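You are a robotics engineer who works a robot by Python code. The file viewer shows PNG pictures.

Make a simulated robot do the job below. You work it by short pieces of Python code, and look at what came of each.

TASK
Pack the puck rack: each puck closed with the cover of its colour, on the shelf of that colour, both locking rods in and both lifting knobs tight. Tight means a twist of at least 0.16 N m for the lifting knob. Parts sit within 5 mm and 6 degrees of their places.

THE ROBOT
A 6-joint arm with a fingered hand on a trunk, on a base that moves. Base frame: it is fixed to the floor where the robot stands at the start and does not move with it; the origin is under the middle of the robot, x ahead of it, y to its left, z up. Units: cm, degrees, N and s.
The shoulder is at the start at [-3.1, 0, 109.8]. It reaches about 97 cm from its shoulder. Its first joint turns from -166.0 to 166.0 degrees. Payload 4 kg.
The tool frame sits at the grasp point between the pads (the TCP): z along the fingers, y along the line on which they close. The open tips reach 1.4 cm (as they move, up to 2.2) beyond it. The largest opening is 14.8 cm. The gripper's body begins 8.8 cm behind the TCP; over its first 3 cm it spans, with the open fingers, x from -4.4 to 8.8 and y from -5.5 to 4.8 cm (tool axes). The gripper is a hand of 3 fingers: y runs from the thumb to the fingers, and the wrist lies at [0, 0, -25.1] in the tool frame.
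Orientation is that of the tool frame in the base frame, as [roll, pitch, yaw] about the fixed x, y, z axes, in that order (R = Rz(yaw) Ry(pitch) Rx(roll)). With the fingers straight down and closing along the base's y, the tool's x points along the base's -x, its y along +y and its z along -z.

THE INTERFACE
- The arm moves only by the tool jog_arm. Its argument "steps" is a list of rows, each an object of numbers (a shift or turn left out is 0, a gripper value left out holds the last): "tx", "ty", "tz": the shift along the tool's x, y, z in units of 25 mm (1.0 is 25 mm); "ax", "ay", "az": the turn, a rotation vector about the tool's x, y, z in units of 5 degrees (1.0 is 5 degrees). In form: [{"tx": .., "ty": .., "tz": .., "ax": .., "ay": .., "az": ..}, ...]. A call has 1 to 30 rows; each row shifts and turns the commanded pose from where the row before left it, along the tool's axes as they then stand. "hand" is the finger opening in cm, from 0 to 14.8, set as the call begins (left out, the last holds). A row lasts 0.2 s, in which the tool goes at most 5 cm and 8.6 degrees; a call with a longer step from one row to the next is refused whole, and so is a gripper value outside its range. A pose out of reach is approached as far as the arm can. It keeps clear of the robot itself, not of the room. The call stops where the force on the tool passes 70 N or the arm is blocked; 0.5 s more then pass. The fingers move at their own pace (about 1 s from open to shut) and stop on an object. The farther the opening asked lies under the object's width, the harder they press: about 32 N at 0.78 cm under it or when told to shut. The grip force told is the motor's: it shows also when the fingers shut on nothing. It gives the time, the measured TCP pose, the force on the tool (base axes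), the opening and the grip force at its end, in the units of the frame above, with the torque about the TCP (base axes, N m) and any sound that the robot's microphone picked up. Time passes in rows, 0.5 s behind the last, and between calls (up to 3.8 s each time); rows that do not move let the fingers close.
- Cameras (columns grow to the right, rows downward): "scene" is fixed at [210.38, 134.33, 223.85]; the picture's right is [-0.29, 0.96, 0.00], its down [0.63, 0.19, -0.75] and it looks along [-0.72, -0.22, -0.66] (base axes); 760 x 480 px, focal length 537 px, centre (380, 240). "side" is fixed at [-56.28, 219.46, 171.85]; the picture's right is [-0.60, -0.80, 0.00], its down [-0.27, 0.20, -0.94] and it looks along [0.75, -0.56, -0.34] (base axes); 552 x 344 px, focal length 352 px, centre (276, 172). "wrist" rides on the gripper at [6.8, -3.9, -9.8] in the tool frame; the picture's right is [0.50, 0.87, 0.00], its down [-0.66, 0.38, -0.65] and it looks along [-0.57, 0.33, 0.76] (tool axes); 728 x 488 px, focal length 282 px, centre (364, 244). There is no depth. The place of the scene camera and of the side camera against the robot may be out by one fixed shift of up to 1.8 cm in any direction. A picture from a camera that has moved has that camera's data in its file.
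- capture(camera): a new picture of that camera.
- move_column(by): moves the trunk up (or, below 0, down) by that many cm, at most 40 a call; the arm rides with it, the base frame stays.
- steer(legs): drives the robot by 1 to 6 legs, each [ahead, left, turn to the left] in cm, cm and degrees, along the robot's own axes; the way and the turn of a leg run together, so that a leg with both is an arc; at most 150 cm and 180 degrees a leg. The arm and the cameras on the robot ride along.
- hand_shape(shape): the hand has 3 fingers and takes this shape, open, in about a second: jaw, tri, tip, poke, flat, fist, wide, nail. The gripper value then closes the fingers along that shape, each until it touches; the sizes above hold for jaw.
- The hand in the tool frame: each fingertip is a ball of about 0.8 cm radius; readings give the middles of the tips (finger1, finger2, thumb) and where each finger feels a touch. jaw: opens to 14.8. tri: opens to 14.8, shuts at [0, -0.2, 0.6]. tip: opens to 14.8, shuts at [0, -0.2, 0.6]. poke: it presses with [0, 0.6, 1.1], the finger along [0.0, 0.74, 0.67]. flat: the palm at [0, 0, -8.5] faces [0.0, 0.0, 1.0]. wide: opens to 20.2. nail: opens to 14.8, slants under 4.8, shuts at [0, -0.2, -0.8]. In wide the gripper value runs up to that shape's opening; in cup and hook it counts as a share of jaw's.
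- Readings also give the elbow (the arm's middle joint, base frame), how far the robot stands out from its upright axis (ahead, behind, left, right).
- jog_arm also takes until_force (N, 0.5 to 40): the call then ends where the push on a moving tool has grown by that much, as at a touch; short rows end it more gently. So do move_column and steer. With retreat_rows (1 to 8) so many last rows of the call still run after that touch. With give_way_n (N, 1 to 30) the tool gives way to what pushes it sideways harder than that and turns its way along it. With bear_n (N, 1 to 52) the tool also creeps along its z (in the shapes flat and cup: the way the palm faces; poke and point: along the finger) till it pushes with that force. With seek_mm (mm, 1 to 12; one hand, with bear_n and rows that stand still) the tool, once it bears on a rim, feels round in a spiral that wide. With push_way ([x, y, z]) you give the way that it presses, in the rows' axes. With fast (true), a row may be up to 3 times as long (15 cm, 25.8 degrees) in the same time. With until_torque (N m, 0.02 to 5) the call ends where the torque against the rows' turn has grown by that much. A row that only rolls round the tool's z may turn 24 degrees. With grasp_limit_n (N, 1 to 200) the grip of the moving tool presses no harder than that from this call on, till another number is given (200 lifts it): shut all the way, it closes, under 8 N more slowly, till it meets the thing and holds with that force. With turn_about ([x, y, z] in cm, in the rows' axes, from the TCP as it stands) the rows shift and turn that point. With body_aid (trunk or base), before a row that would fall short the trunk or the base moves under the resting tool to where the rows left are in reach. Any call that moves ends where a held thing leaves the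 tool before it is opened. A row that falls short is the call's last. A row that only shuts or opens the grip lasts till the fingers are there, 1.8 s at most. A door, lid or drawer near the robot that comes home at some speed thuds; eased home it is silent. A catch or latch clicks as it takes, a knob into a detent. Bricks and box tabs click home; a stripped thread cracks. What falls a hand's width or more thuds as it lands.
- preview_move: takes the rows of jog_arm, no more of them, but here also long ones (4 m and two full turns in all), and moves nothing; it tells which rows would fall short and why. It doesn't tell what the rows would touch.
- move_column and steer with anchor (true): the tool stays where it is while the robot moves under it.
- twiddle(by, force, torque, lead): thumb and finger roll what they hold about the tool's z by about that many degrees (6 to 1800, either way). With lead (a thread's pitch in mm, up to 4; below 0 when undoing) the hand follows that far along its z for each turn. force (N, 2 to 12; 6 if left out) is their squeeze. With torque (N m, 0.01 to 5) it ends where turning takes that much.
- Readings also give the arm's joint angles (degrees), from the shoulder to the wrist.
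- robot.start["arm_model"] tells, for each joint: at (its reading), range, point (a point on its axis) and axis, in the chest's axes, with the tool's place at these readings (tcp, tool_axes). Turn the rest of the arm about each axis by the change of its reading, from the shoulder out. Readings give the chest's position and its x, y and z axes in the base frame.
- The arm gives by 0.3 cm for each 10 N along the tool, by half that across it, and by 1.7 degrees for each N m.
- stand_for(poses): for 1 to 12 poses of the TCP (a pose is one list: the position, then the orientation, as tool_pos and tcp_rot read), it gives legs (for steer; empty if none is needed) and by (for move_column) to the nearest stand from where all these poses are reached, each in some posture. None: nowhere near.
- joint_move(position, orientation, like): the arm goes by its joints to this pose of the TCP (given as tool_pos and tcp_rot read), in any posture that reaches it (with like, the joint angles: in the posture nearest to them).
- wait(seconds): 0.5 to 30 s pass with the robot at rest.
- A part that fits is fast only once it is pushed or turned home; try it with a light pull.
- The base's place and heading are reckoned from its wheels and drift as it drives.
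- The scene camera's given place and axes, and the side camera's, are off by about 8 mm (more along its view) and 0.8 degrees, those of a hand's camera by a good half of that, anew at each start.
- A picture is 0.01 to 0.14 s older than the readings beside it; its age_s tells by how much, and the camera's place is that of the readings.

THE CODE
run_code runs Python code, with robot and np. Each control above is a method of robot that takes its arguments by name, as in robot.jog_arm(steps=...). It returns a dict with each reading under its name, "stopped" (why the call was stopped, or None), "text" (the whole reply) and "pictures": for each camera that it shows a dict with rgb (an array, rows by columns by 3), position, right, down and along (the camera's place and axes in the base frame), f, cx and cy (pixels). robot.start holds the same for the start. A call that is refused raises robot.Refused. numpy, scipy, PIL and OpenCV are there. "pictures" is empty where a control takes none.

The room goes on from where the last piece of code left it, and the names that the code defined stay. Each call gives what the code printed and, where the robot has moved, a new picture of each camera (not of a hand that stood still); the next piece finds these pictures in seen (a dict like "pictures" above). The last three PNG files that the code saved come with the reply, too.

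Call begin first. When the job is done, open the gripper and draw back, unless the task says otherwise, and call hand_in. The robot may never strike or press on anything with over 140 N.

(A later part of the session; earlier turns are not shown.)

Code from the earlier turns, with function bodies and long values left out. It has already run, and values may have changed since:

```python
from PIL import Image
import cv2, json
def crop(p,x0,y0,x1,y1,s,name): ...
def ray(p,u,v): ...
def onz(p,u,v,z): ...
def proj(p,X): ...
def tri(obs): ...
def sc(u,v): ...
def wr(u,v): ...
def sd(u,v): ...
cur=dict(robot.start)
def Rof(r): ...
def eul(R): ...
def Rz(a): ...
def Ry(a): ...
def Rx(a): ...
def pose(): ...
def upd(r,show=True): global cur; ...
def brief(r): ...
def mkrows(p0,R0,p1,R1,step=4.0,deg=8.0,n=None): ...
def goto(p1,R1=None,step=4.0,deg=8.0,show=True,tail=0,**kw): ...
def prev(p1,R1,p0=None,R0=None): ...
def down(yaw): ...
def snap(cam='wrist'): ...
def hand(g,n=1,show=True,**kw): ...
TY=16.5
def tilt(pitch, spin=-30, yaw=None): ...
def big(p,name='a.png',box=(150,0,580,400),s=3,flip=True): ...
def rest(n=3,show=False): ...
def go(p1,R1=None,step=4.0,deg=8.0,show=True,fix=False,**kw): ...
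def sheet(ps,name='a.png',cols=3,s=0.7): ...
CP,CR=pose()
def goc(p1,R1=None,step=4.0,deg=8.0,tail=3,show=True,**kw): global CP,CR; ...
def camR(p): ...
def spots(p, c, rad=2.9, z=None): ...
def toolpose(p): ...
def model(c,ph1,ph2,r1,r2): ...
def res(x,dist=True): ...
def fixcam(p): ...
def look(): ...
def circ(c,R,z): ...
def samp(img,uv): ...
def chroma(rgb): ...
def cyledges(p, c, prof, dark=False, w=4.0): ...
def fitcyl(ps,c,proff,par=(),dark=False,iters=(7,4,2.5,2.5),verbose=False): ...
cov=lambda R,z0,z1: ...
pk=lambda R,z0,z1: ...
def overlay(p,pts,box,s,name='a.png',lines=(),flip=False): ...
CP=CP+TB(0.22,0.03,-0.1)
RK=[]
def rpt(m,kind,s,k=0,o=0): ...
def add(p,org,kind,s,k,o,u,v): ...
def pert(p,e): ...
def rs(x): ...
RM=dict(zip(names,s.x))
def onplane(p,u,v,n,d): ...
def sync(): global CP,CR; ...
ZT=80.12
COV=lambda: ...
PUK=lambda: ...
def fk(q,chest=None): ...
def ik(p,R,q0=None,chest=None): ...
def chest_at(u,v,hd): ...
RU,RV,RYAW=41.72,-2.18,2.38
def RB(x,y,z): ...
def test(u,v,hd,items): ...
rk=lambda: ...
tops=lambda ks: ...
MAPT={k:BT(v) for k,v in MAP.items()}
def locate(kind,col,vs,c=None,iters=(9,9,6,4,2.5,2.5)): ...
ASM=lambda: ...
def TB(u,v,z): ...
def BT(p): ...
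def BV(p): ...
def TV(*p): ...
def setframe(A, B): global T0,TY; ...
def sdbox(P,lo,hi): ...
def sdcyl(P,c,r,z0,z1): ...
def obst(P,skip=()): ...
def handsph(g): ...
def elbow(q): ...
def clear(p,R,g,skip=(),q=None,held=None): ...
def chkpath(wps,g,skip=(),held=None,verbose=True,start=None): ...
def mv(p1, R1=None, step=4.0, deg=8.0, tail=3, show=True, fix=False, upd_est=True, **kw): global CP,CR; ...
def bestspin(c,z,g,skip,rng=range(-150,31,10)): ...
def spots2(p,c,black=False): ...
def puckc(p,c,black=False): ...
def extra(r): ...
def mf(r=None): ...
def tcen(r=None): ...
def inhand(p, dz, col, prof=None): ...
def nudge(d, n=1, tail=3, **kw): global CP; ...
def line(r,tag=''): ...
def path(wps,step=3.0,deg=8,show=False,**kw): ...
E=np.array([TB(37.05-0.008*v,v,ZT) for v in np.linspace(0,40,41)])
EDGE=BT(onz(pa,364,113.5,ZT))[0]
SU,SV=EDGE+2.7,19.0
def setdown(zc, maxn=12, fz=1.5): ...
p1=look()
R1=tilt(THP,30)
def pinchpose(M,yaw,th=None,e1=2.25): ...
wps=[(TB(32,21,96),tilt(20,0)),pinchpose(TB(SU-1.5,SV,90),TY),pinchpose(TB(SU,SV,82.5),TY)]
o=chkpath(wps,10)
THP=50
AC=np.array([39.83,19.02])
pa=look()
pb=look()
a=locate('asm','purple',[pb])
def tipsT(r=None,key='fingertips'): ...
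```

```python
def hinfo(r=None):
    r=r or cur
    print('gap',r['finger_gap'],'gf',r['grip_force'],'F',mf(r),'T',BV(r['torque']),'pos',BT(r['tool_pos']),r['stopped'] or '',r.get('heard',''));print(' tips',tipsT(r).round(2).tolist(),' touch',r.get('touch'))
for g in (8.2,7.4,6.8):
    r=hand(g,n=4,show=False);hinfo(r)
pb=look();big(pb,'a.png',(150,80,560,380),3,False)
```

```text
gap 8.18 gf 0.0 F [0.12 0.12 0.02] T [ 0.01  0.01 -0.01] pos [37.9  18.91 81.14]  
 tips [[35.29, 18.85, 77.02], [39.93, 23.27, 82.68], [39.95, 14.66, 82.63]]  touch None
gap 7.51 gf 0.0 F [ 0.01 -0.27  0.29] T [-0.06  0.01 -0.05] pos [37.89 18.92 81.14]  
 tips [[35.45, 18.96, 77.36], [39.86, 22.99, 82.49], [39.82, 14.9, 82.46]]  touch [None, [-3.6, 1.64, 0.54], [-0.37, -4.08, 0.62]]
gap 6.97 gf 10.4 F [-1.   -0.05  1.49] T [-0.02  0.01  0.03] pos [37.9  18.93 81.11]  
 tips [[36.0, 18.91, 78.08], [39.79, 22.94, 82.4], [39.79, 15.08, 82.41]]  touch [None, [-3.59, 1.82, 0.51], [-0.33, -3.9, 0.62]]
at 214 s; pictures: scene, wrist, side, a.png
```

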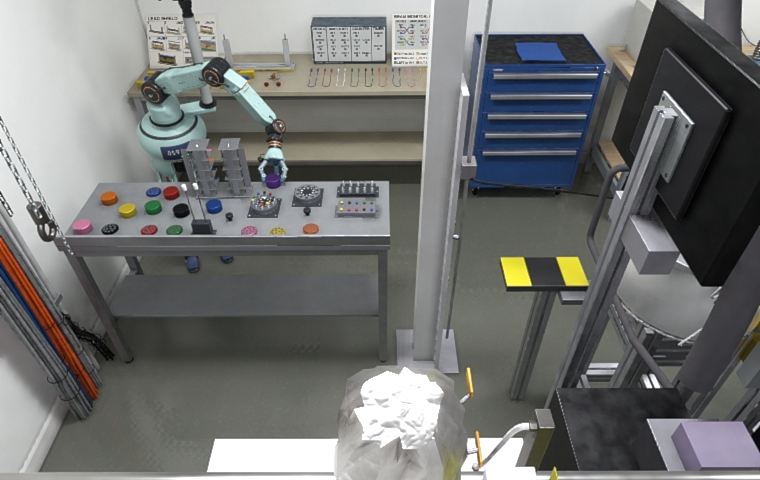

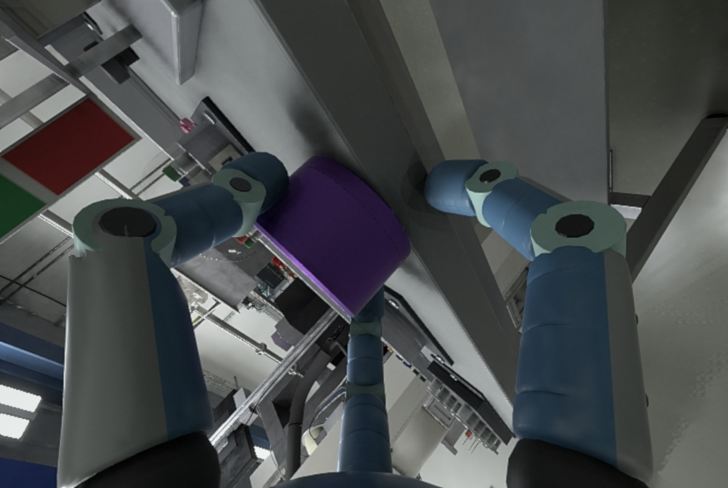

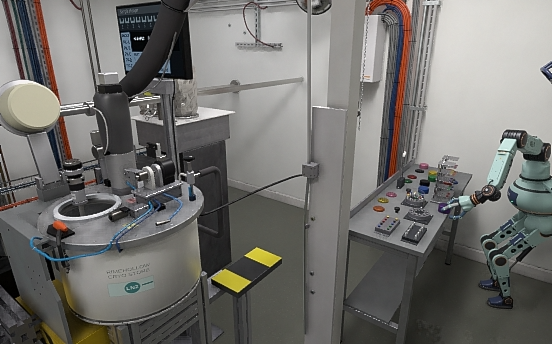

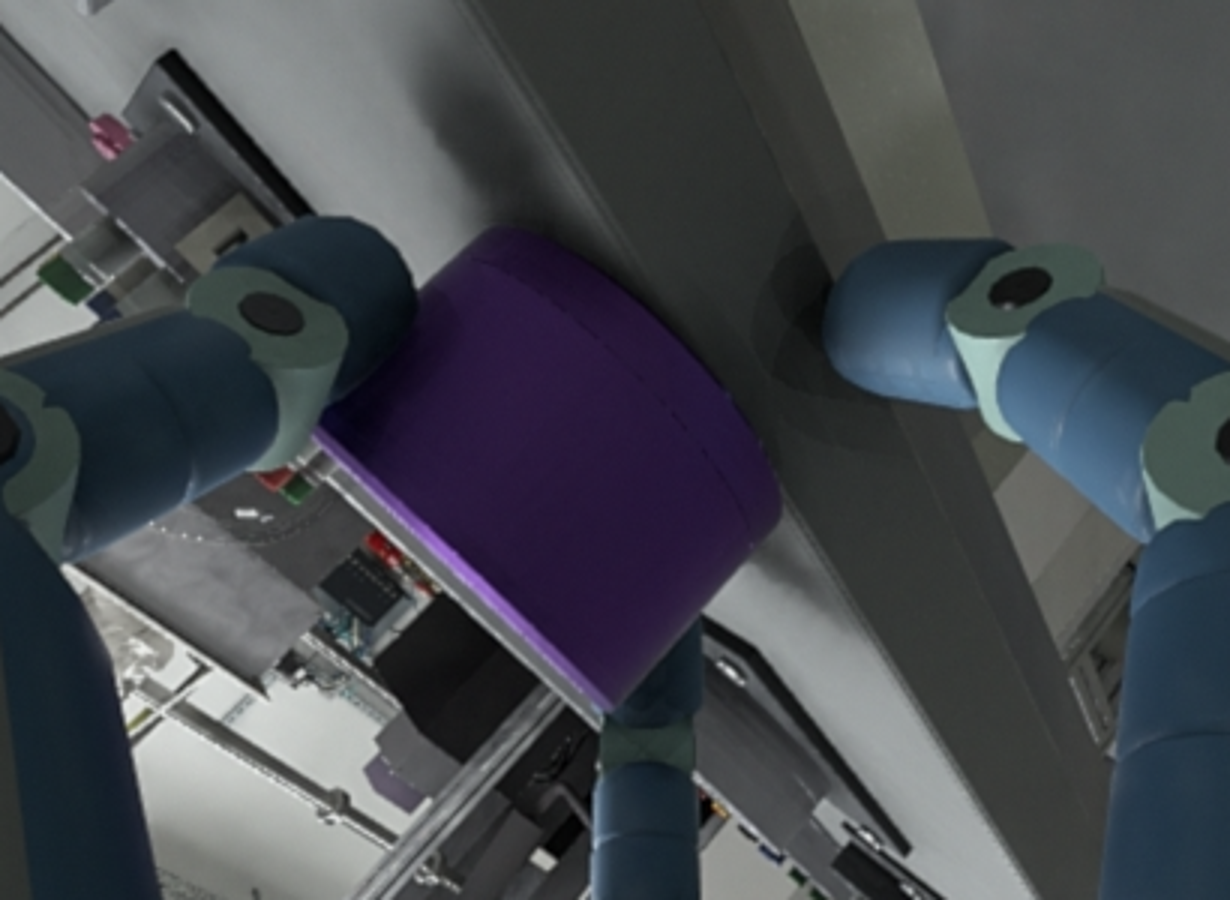

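```python
def upright(p,f=None,size=(900,600),center=None,look_at=None):
    # re-render the wrist picture as a level camera looking at a point
    a=np.array(look_at)-p['position'];a/=np.linalg.norm(a);rt=np.cross(a,[0,0,1]);rt/=np.linalg.norm(rt);dn=np.cross(a,rt)
    f=f or 900;W_,H_=size
    K=np.array([[p['f'],0,p['cx']-0.5],[0,p['f'],p['cy']-0.5],[0,0,1]]);K2=np.array([[f,0,W_/2-0.5],[0,f,H_/2-0.5],[0,0,1]])
    Hm=K@camR(p).T@np.array([rt,dn,a]).T@np.linalg.inv(K2)
    im=cv2.warpPerspective(p['rgb'],Hm,size,flags=cv2.INTER_CUBIC|cv2.WARP_INVERSE_MAP)
    return dict(rgb=im,position=p['position'],right=rt,down=dn,along=a,f=f,cx=W_/2,cy=H_/2,fixed=True)
def draw(q,pts=(),lines=(),gamma=0.75):
    im=(255*(q['rgb']/255.)**gamma).astype(np.uint8).copy()
    for X in pts:
        for w in np.atleast_2d(proj(q,X)): cv2.circle(im,(int(w[0]),int(w[1])),1,(255,255,0),-1)
    for L in lines:
        cv2.polylines(im,[np.round(proj(q,np.array(L))-0.5).astype(np.int32)],False,(0,255,255),1)
    return im
# puck pose in the tool frame
tp,tR=pose();PCW=TB(39.83,19.0,ZT);PKT=tR.T@(PCW-tp);PKR=tR.T.copy()
def heldpts(p):
    c=p['tp']+p['tR']@PKT;Rr=p['tR']@PKR
    return [c+circ([0,0],3.33,z)@Rr.T for z in (0,3.95)],c
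r=nudge([0,0,0.5],n=3);hinfo(r)
pc=look()
ims=[]
for p in (pb,pc):
    pts,c=heldpts(p);ims.append(draw(upright(p,look_at=c+[0,0,2],size=(750,520)),pts))
sheet(ims,cols=2,s=1)
```

```text
gap 7.07 gf 8.4 F [-0.38 -0.18 -1.44] T [0.01 0.04 0.  ] pos [37.93 19.06 81.37]  
 tips [[35.78, 19.06, 77.97], [39.82, 23.07, 82.65], [39.81, 15.18, 82.65]]  touch [None, [-3.59, 1.8, 0.64], [-0.29, -3.93, 0.54]]
at 216 s; pictures: scene, wrist, side, a.png
```

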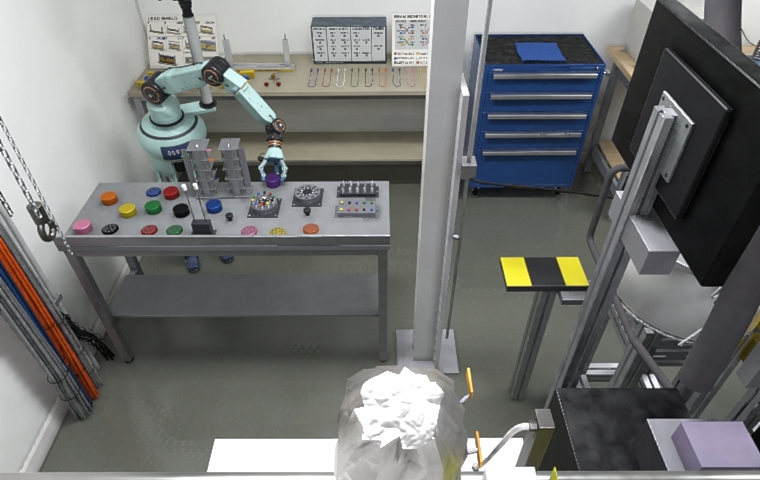

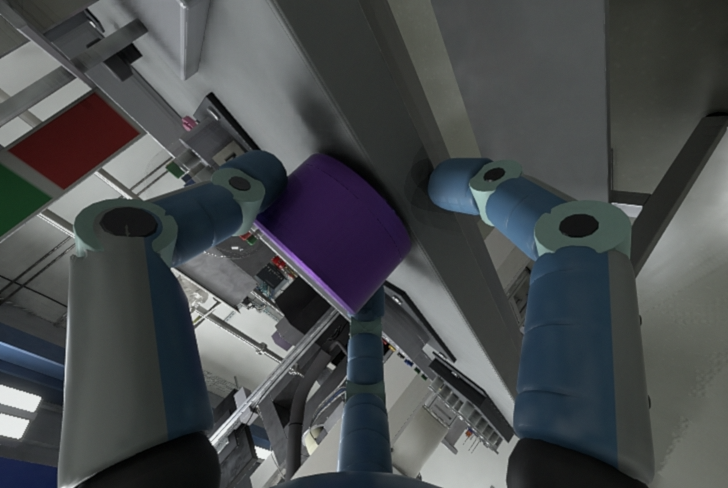

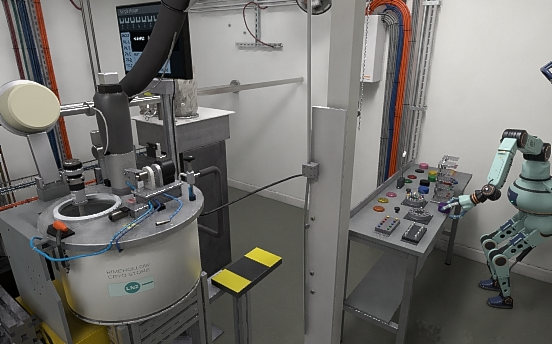

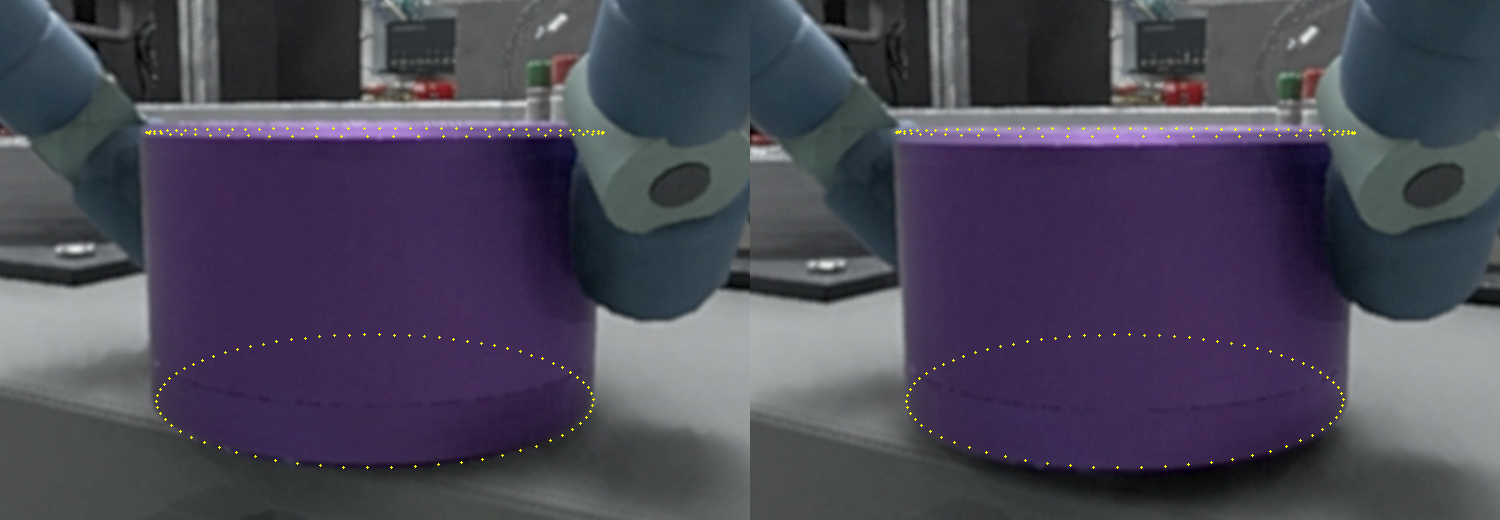

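```python
r=nudge(TV(-0.8,0,0.2),n=3);hinfo(r)
r=hand(6.3,n=4,show=False);hinfo(r)
pb=look()
r=upd(robot.wait(seconds=5),False);hinfo(r)
pc=look()
# tilt test: 6 degrees about the pinch line
def Mnow(): return CP+CR@np.array([-2.25*np.cos(np.radians(30)),-1.125,0.55])
r=nudge([0,0,0.6],n=2)
M=Mnow();mv(*pinchpose(M,TY,56),deg=3);pd=look();mv(*pinchpose(M,TY,50),deg=3);pe=look();hinfo()
ims=[]
for p in (pb,pc,pd,pe):
    pts,c=heldpts(p);ims.append(draw(upright(p,look_at=c+[0,0,2],size=(750,520)),pts))
sheet(ims,cols=2,s=1)
```

```text
gap 6.86 gf 2.2 F [ 0.06 -0.04 -1.26] T [0.   0.05 0.02] pos [37.09 18.99 81.88]  
 tips [[35.28, 19.02, 78.95], [38.92, 22.84, 83.13], [38.98, 15.16, 83.15]]  touch [None, [-3.52, 1.71, 0.61], [-0.36, -3.9, 0.64]]
gap 6.35 gf 17.1 F [ 0.06 -0.19 -0.68] T [ 0.02  0.   -0.01] pos [37.09 18.99 81.87]  
 tips [[35.81, 18.93, 80.28], [38.72, 22.83, 82.96], [38.9, 15.44, 83.08]]  touch [[1.26, 0.77, -0.3], [-3.34, 1.98, 0.6], [-0.1, -3.89, 0.65]]
gap 6.59 gf 8.8 F [ 0.02  0.09 -1.43] T [-0.06  0.01  0.02] pos [37.09 18.99 81.87]  
 tips [[35.67, 19.05, 79.82], [38.88, 22.81, 83.08], [38.89, 15.19, 83.14]]  touch [None, [-3.52, 1.96, 0.57], [-0.3, -3.92, 0.54]]
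T [37.32 19.12 82.13] err [ 0.05  0.16 -0.1 ] [-0.06 -0.08 -0.2 ] F [-0.56 -0.46 -1.9 ] gap 6.36 gf 8.8 q [-52.  59.   0.  82. -85.  60.  19.]  {'touch': [[1.25, 0.73, -0.32], [-3.28, 2.06, 0.5], [-0.19, -3.93, 0.62]]}
T [37.06 18.84 82.3 ] err [-0.06 -0.12 -0.12] [-0.06  0.16 -0.25] F [ 0.78  0.5  -1.3 ] gap 6.52 gf 5.5 q [-50.  56.   0.  83. -80.  55.  14.]  {'touch': [None, [-3.46, 1.93, 0.58], [-0.31, -3.85, 0.62]]}
gap 6.52 gf 5.5 F [-0.16  0.19 -1.5 ] T [ 0.02  0.02 -0.01] pos [37.06 18.84 82.3 ]  snap
 tips [[35.42, 18.78, 79.7], [38.85, 22.74, 83.49], [38.87, 15.04, 83.56]]  touch [None, [-3.46, 1.93, 0.58], [-0.31, -3.85, 0.62]]
at 230 s; pictures: scene, wrist, side, a.png
```

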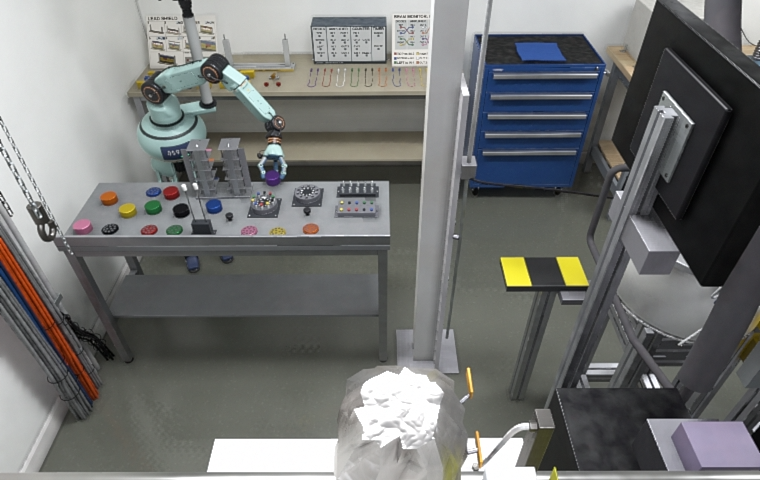

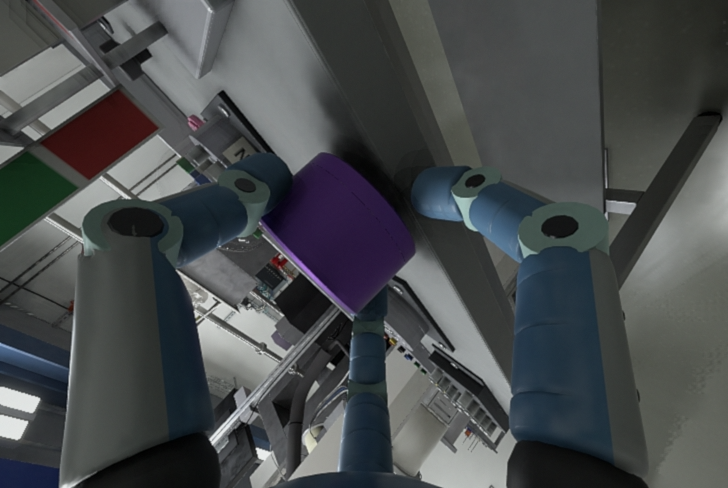

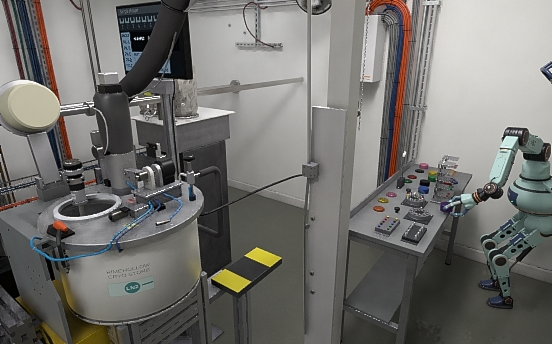

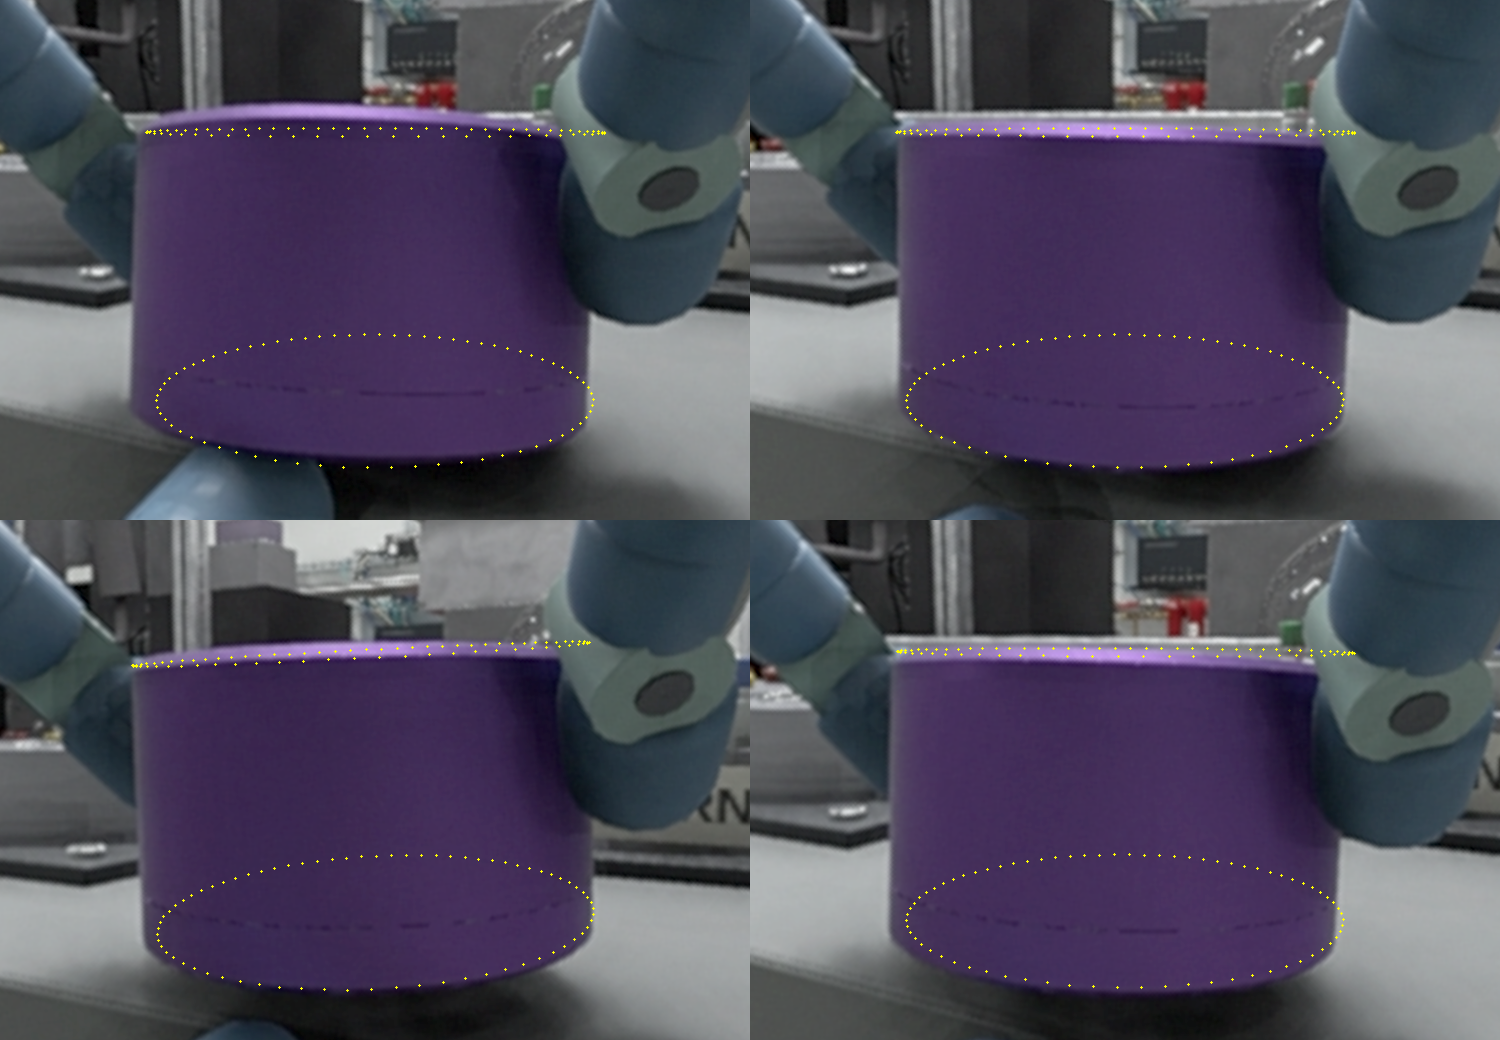

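```python
def upd(r,show=True):
    global cur
    cur=dict(r) if 'tool_pos' in r else {**cur,**r}
    if show: brief(r)
    return r
r=nudge(TV(0.35,0,-0.6),n=3);hinfo(r)
for i in range(8):
    r=nudge([0,0,-0.15]);
    if mf(r)[2]>0.3: break
hinfo(r)
r=hand(9.5,n=3,show=False);hinfo(r)
pa=look();pts,c=heldpts(pa)
ASM=lambda:[(3.35,ZT+0.05),(3.35,ZT+3.85),(3.3,ZT+3.96),(3.2,ZT+4.0)]
a=locate('asm','purple',[pa],c=TB(39.2,18.9,ZT+4));print(BT(a[0]),a[1:])
Image.fromarray(draw(upright(pa,look_at=c+[0,0,2],size=(750,520)),[circ(a[0],3.35,ZT),circ(a[0],3.35,ZT+3.9)])).save('a.png')
```

```text
gap 6.37 gf 3.2 F [ 0.36  0.09 -1.06] T [0.03 0.03 0.  ] pos [37.51 18.88 81.7 ]  
 tips [[35.98, 18.94, 79.42], [39.17, 22.89, 82.74], [39.3, 15.21, 82.95]]  touch [None, [-3.37, 2.0, 0.58], [-0.28, -3.86, 0.62]]
gap 6.41 gf 4.7 F [0.33 0.22 1.63] T [ 0.02 -0.07  0.01] pos [37.51 18.79 81.28]  
 tips [[36.11, 18.81, 79.01], [39.35, 22.64, 82.58], [39.3, 15.09, 82.59]]  touch [None, [-3.47, 1.94, 0.57], [-0.27, -3.83, 0.63]]
gap 9.64 gf 0.1 F [ 0.06 -0.06  0.5 ] T [-0.02  0.02  0.03] pos [37.35 18.9  81.23]  
 tips [[34.23, 18.91, 76.62], [39.58, 23.76, 82.97], [39.56, 14.05, 82.98]]  touch None
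[39.39 18.91 84.12] (60, np.float64(0.7544144186930802))
at 239 s; pictures: scene, wrist, side, a.png
```

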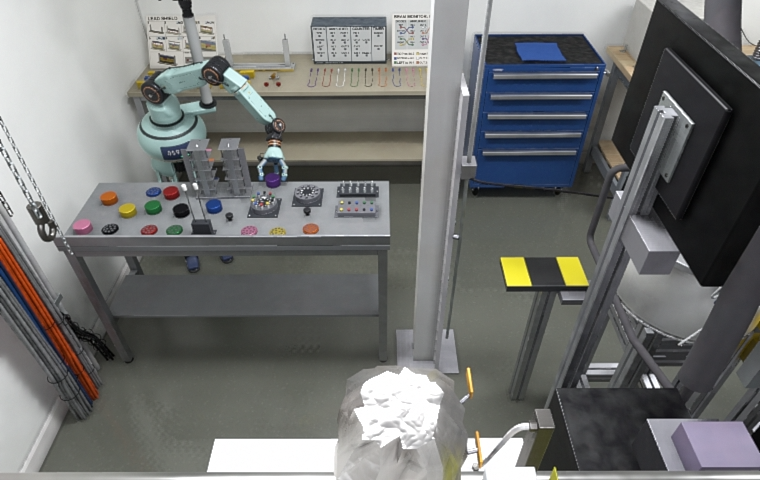

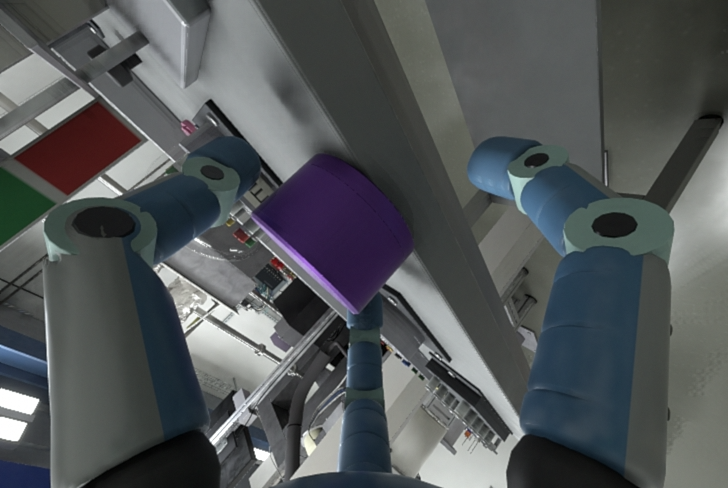

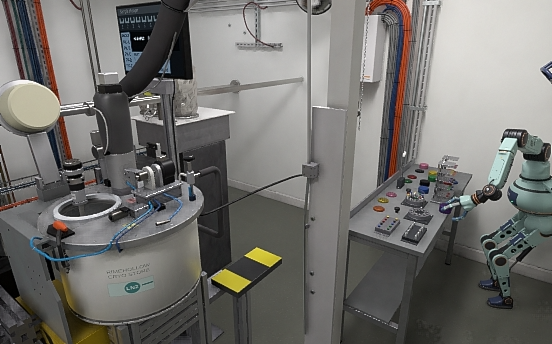

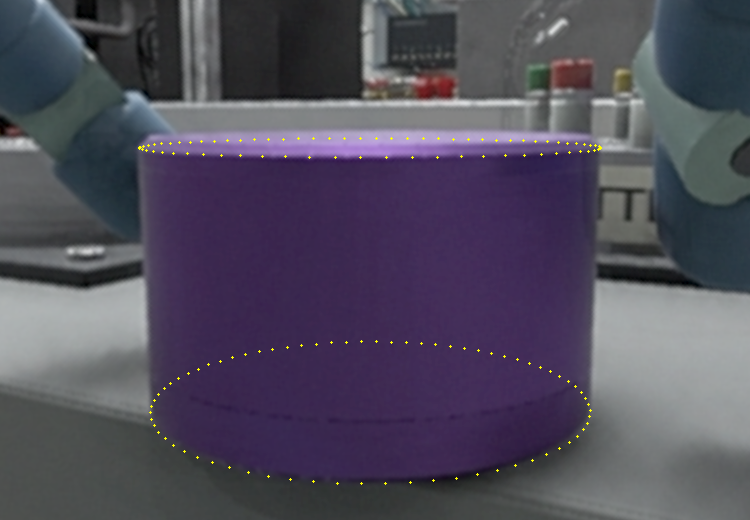

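```python
AC=np.array([39.33,18.88])
mv(*pinchpose(TB(*AC,82.4),TY),step=1.0,fix=True)
def fr(r=None):
    r=r or cur;t=np.array(r['fingertips']);return np.linalg.norm(t[:,:2],axis=1)
def h1(r=None,tag=''):
    r=r or cur;print(tag,'t',r['t'],'gap',r['finger_gap'],'gf',r['grip_force'],'r',fr(r),'touch',[int(t is not None) for t in r.get('touch') or []],'F',mf(r),r['stopped'] or '',r.get('heard',''))
r=hand(7.6,n=3,show=False);h1()
tp,tR=pose();PKT=tR.T@(TB(*AC,ZT)-tp);PKR=tR.T.copy()
r=hand(6.2,n=2,show=False,grasp_limit_n=10);h1()
pb=look()
r=nudge(TV(-0.4,0,0.7),n=2);h1()
pc=look()
for i in range(8): rest(1);h1()
pd=look()
ims=[]
for p in (pb,pc,pd):
    pts,c=heldpts(p);ims.append(draw(upright(p,look_at=c+[0,0,2],size=(750,520)),pts))
sheet(ims,cols=2,s=1)
```

```text
T [37.48 19.06 80.9 ] err [ 0.02  0.18 -0.13] [-0.07  0.29  0.41] F [ 0.09  0.29 -0.4 ] gap 9.64 gf 0.1 q [-50.  58.   0.  82. -81.  54.  15.]  
 t 243.3 gap 7.63 gf 0.0 r [4.61 4.64 4.71] touch [0, 0, 1] F [ 0.12 -0.21 -0.03]  
 t 244.2 gap 6.69 gf 10.0 r [2.93 4.34 4.37] touch [0, 1, 1] F [0.59 0.09 0.53]  
 t 245.6 gap 6.44 gf 10.1 r [2.54 4.25 4.33] touch [0, 1, 1] F [ 0.    0.11 -1.49]  
 t 246.3 gap 6.45 gf 9.6 r [2.5  4.29 4.4 ] touch [0, 1, 1] F [ 0.06  0.3  -1.55]  
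 t 246.8 gap 6.43 gf 9.2 r [2.48 4.28 4.4 ] touch [0, 1, 1] F [-0.15 -0.13 -1.29]  
 t 247.2 gap 6.42 gf 8.7 r [2.48 4.28 4.4 ] touch [0, 1, 1] F [-0.01  0.52 -1.28]  
 t 247.5 gap 6.5 gf 10.1 r [2.48 4.39 4.4 ] touch [0, 1, 1] F [ 0.03 -0.24 -1.32]  
 t 247.8 gap 6.42 gf 9.8 r [2.33 4.39 4.4 ] touch [0, 1, 1] F [ 0.26 -0.26 -1.28]  
 t 248.1 gap 6.42 gf 9.6 r [2.33 4.39 4.4 ] touch [0, 1, 1] F [ 0.09  0.36 -1.5 ]  
 t 248.4 gap 6.42 gf 9.1 r [2.33 4.39 4.4 ] touch [0, 1, 1] F [-0.16  0.07 -1.16]  
 t 248.7 gap 6.42 gf 9.2 r [2.33 4.39 4.4 ] touch [0, 1, 1] F [ 0.06 -0.21 -1.21]
at 249 s; pictures: scene, wrist, side, a.png
```

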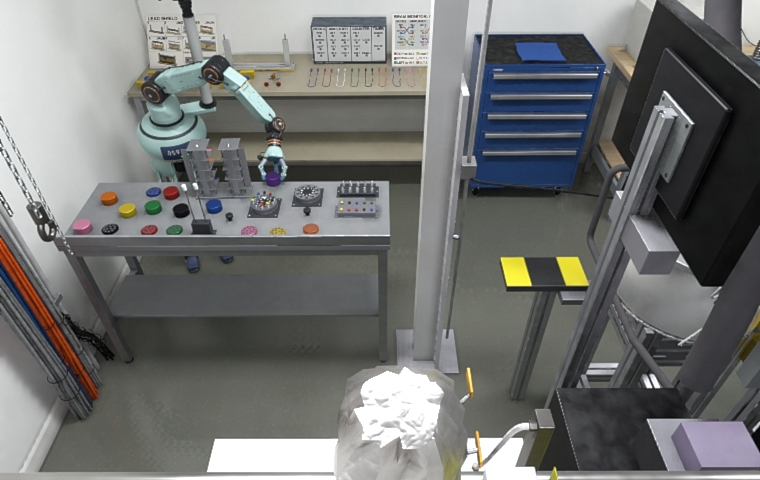

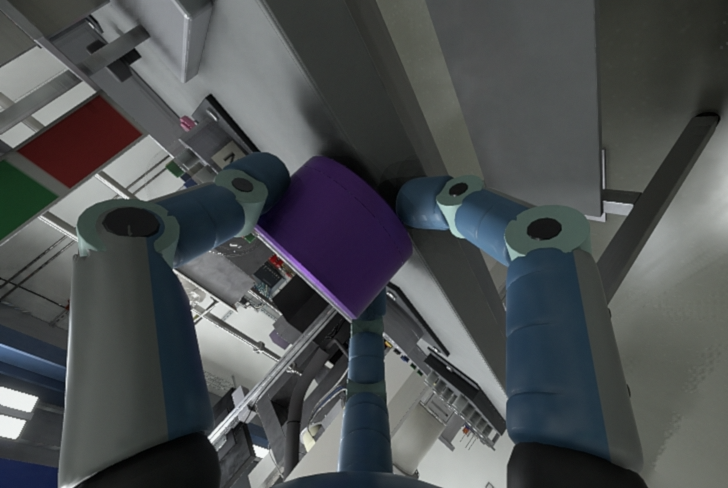

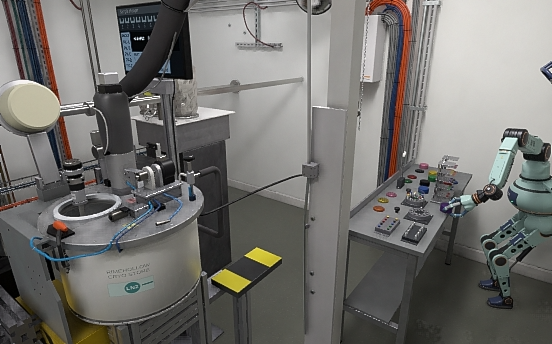

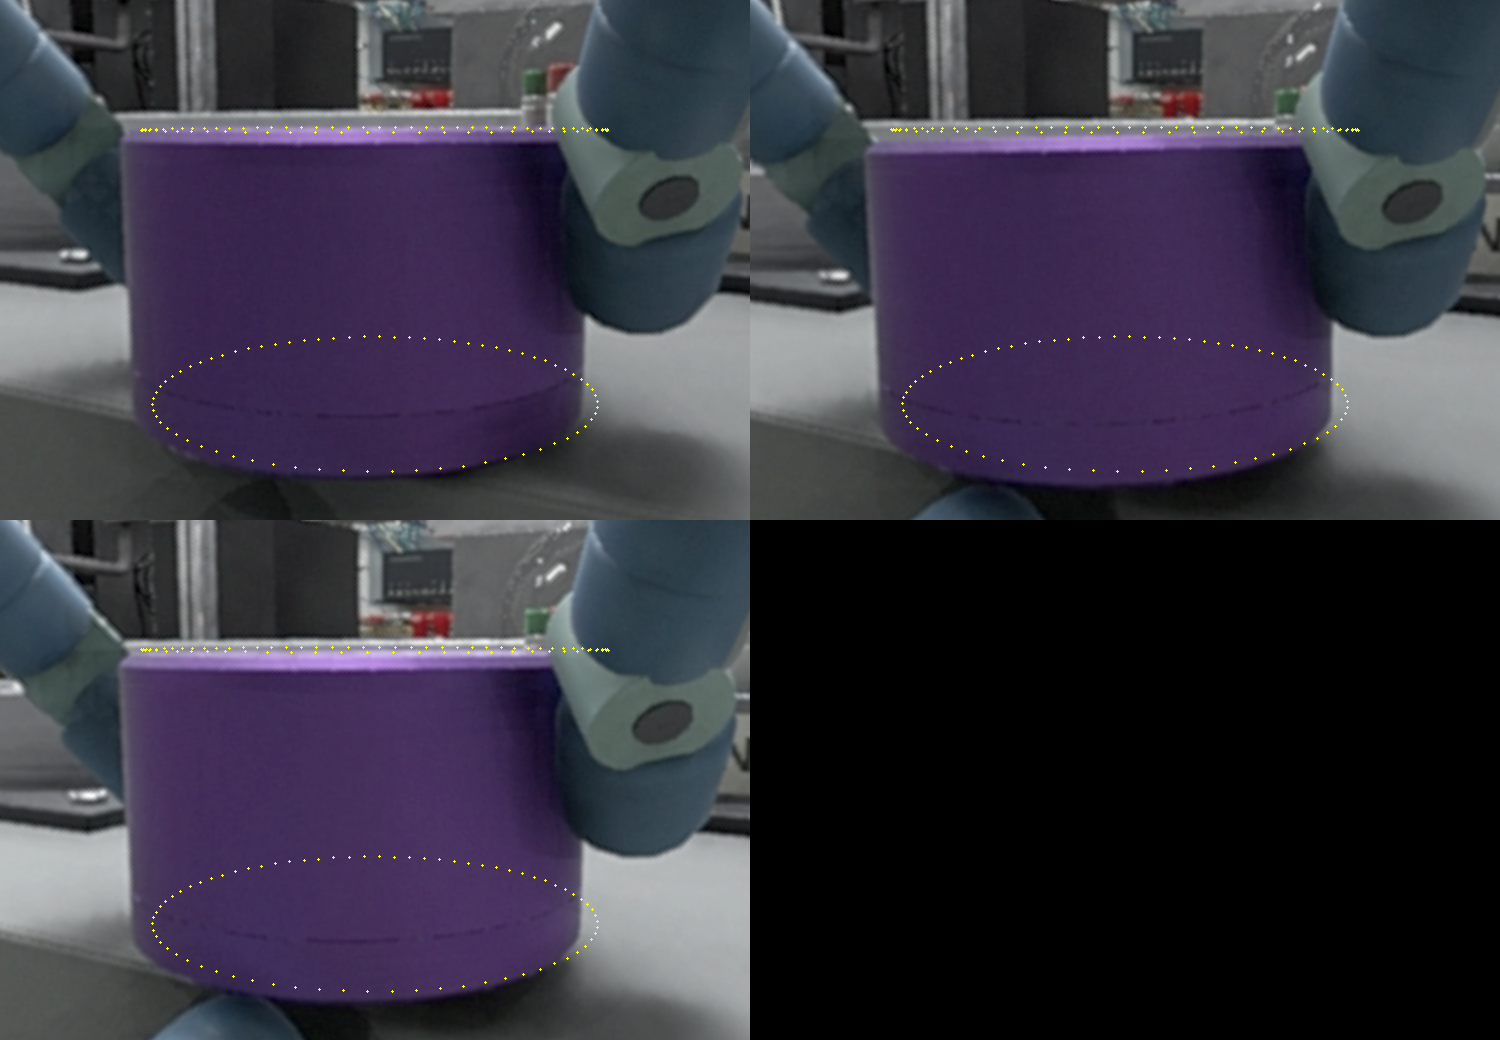

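```python
pheld=pd
r=nudge(TV(0.4,0,-0.35),n=2);h1()
for i in range(8):
    r=nudge([0,0,-0.12]);
    if mf(r)[2]>0: break
h1()
r=hand(10,n=3,show=False,grasp_limit_n=200);h1()
sync();MAPT['asm','purple']=np.array([39.2,19.0,ZT+4.03])
wps=[pinchpose(TB(38,19,90),TY),(TB(30,14,100),tilt(25,0)),(TB(28,-2,104),tilt(0,-30))]
chkpath(wps,10);path(wps);hand(14.8,n=3,show=False)
Q=[look()]
mv(TB(28,-2,94));Q.append(look())
mv(TB(28,-2,112));mv(TB(40,-2,113));Q.append(look())
# label geometry from the first stand
def rackframe(): return TB(RU,RV,0),TY+RYAW
COLS={(-1,0):'blue',(-1,1):'black',(-1,2):'orange',(-1,3):'pink',(1,0):'red',(1,1):'green',(1,2):'purple',(1,3):'yellow'}
SLOT={v:k for k,v in COLS.items()}
Rr=Rz(RM['yaw']);o=np.array([RM['x'],RM['y'],0])
for q in [(779,592),(932,590),(924,630),(783,633),(1005,589),(1152,585),(1137,625),(998,629)]:
    print(Rr.T@(onz(RK[3],200+q[0]/4,170+q[1]/4,100.08)-o)-[0,6.5,0])
def racklines(ks=range(5)):
    L=[]
    for s in (-1,1):
        for k in ks:
            z=85.03+5.01*k;y=6.5*s
            L.append([RB(-1,y-4,z),RB(-1,y+4,z),RB(7.8,y+4,z),RB(7.8,y-4,z),RB(-1,y-4,z)])
            L.append([RB(0.35*np.cos(a),y+0.35*np.sin(a),z) for a in np.linspace(0,6.3,16)])
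    return L
overlay(Q[0],[],(200,170,540,440),4,lines=racklines());
```

```text
t 249.8 gap 6.42 gf 9.6 r [2.33 4.39 4.4 ] touch [0, 1, 1] F [-0.01 -0.37 -1.54]  
 t 252.5 gap 6.42 gf 10.2 r [2.33 4.39 4.4 ] touch [0, 1, 1] F [0.15 0.48 0.5 ]  
 t 254.1 gap 10.03 gf 0.0 r [5.8  5.8  5.81] touch [] F [-0.03  0.45  0.23]  
  wp [36.13 19.   88.63] clear (0.89, ('asm', 'purple'), 15) ikerr 0.0 dq 2 q [-52.  49.   0.  86. -76.  57.   9.]
  wp [ 30.  14. 100.] clear (3.58, ('asm', 'purple'), 0) ikerr 0.0 dq 5 q [-51.  26.   0.  93. -39.  54.   6.]
  wp [ 28.  -2. 104.] clear (4.77, 'shelf', 19) ikerr 0.0 dq 4 q [-33.   6.   0. 111.  -6.  56.  -1.]
T [ 27.82  -1.89 103.99] err [-0.18  0.11 -0.01] [ 0.04 -0.14 -0.08] F [-0.37 -0.52 -0.3 ] gap 10.04 gf 0.2 q [-34.   6.   0. 111.  -6.  56.   0.]  
T [28.02 -1.89 93.78] err [ 0.02  0.11 -0.22] [-0.1   0.09 -0.16] F [-0.62 -0.33  0.1 ] gap 14.68 gf 0.0 q [-32.  16.   0. 117.  -8.  40.   1.]  
T [ 28.16  -2.1  111.93] err [ 0.16 -0.1  -0.07] [ 0.02  0.01 -0.11] F [-0.79  0.14 -0.2 ] gap 14.68 gf 0.1 q [-34.   2.   0. 103.  -6.  68.  -1.]  
T [ 39.8   -1.92 113.01] err [-0.2   0.08  0.01] [-0.07  0.06 -0.08] F [-0.25 -1.18  1.  ] gap 14.68 gf 0.1 q [-22.  12.   0.  85.  -4.  75. -14.]  
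[ -0.8   -3.86 100.08]
[ -0.76  -0.67 100.08]
[  0.74  -0.67 100.08]
[  0.75  -3.72 100.08]
[ -0.75   0.83 100.08]
[ -0.79   3.84 100.08]
[  0.69   3.88 100.08]
[  0.75   0.92 100.08]
at 264 s; pictures: scene, wrist, side, a.png
```

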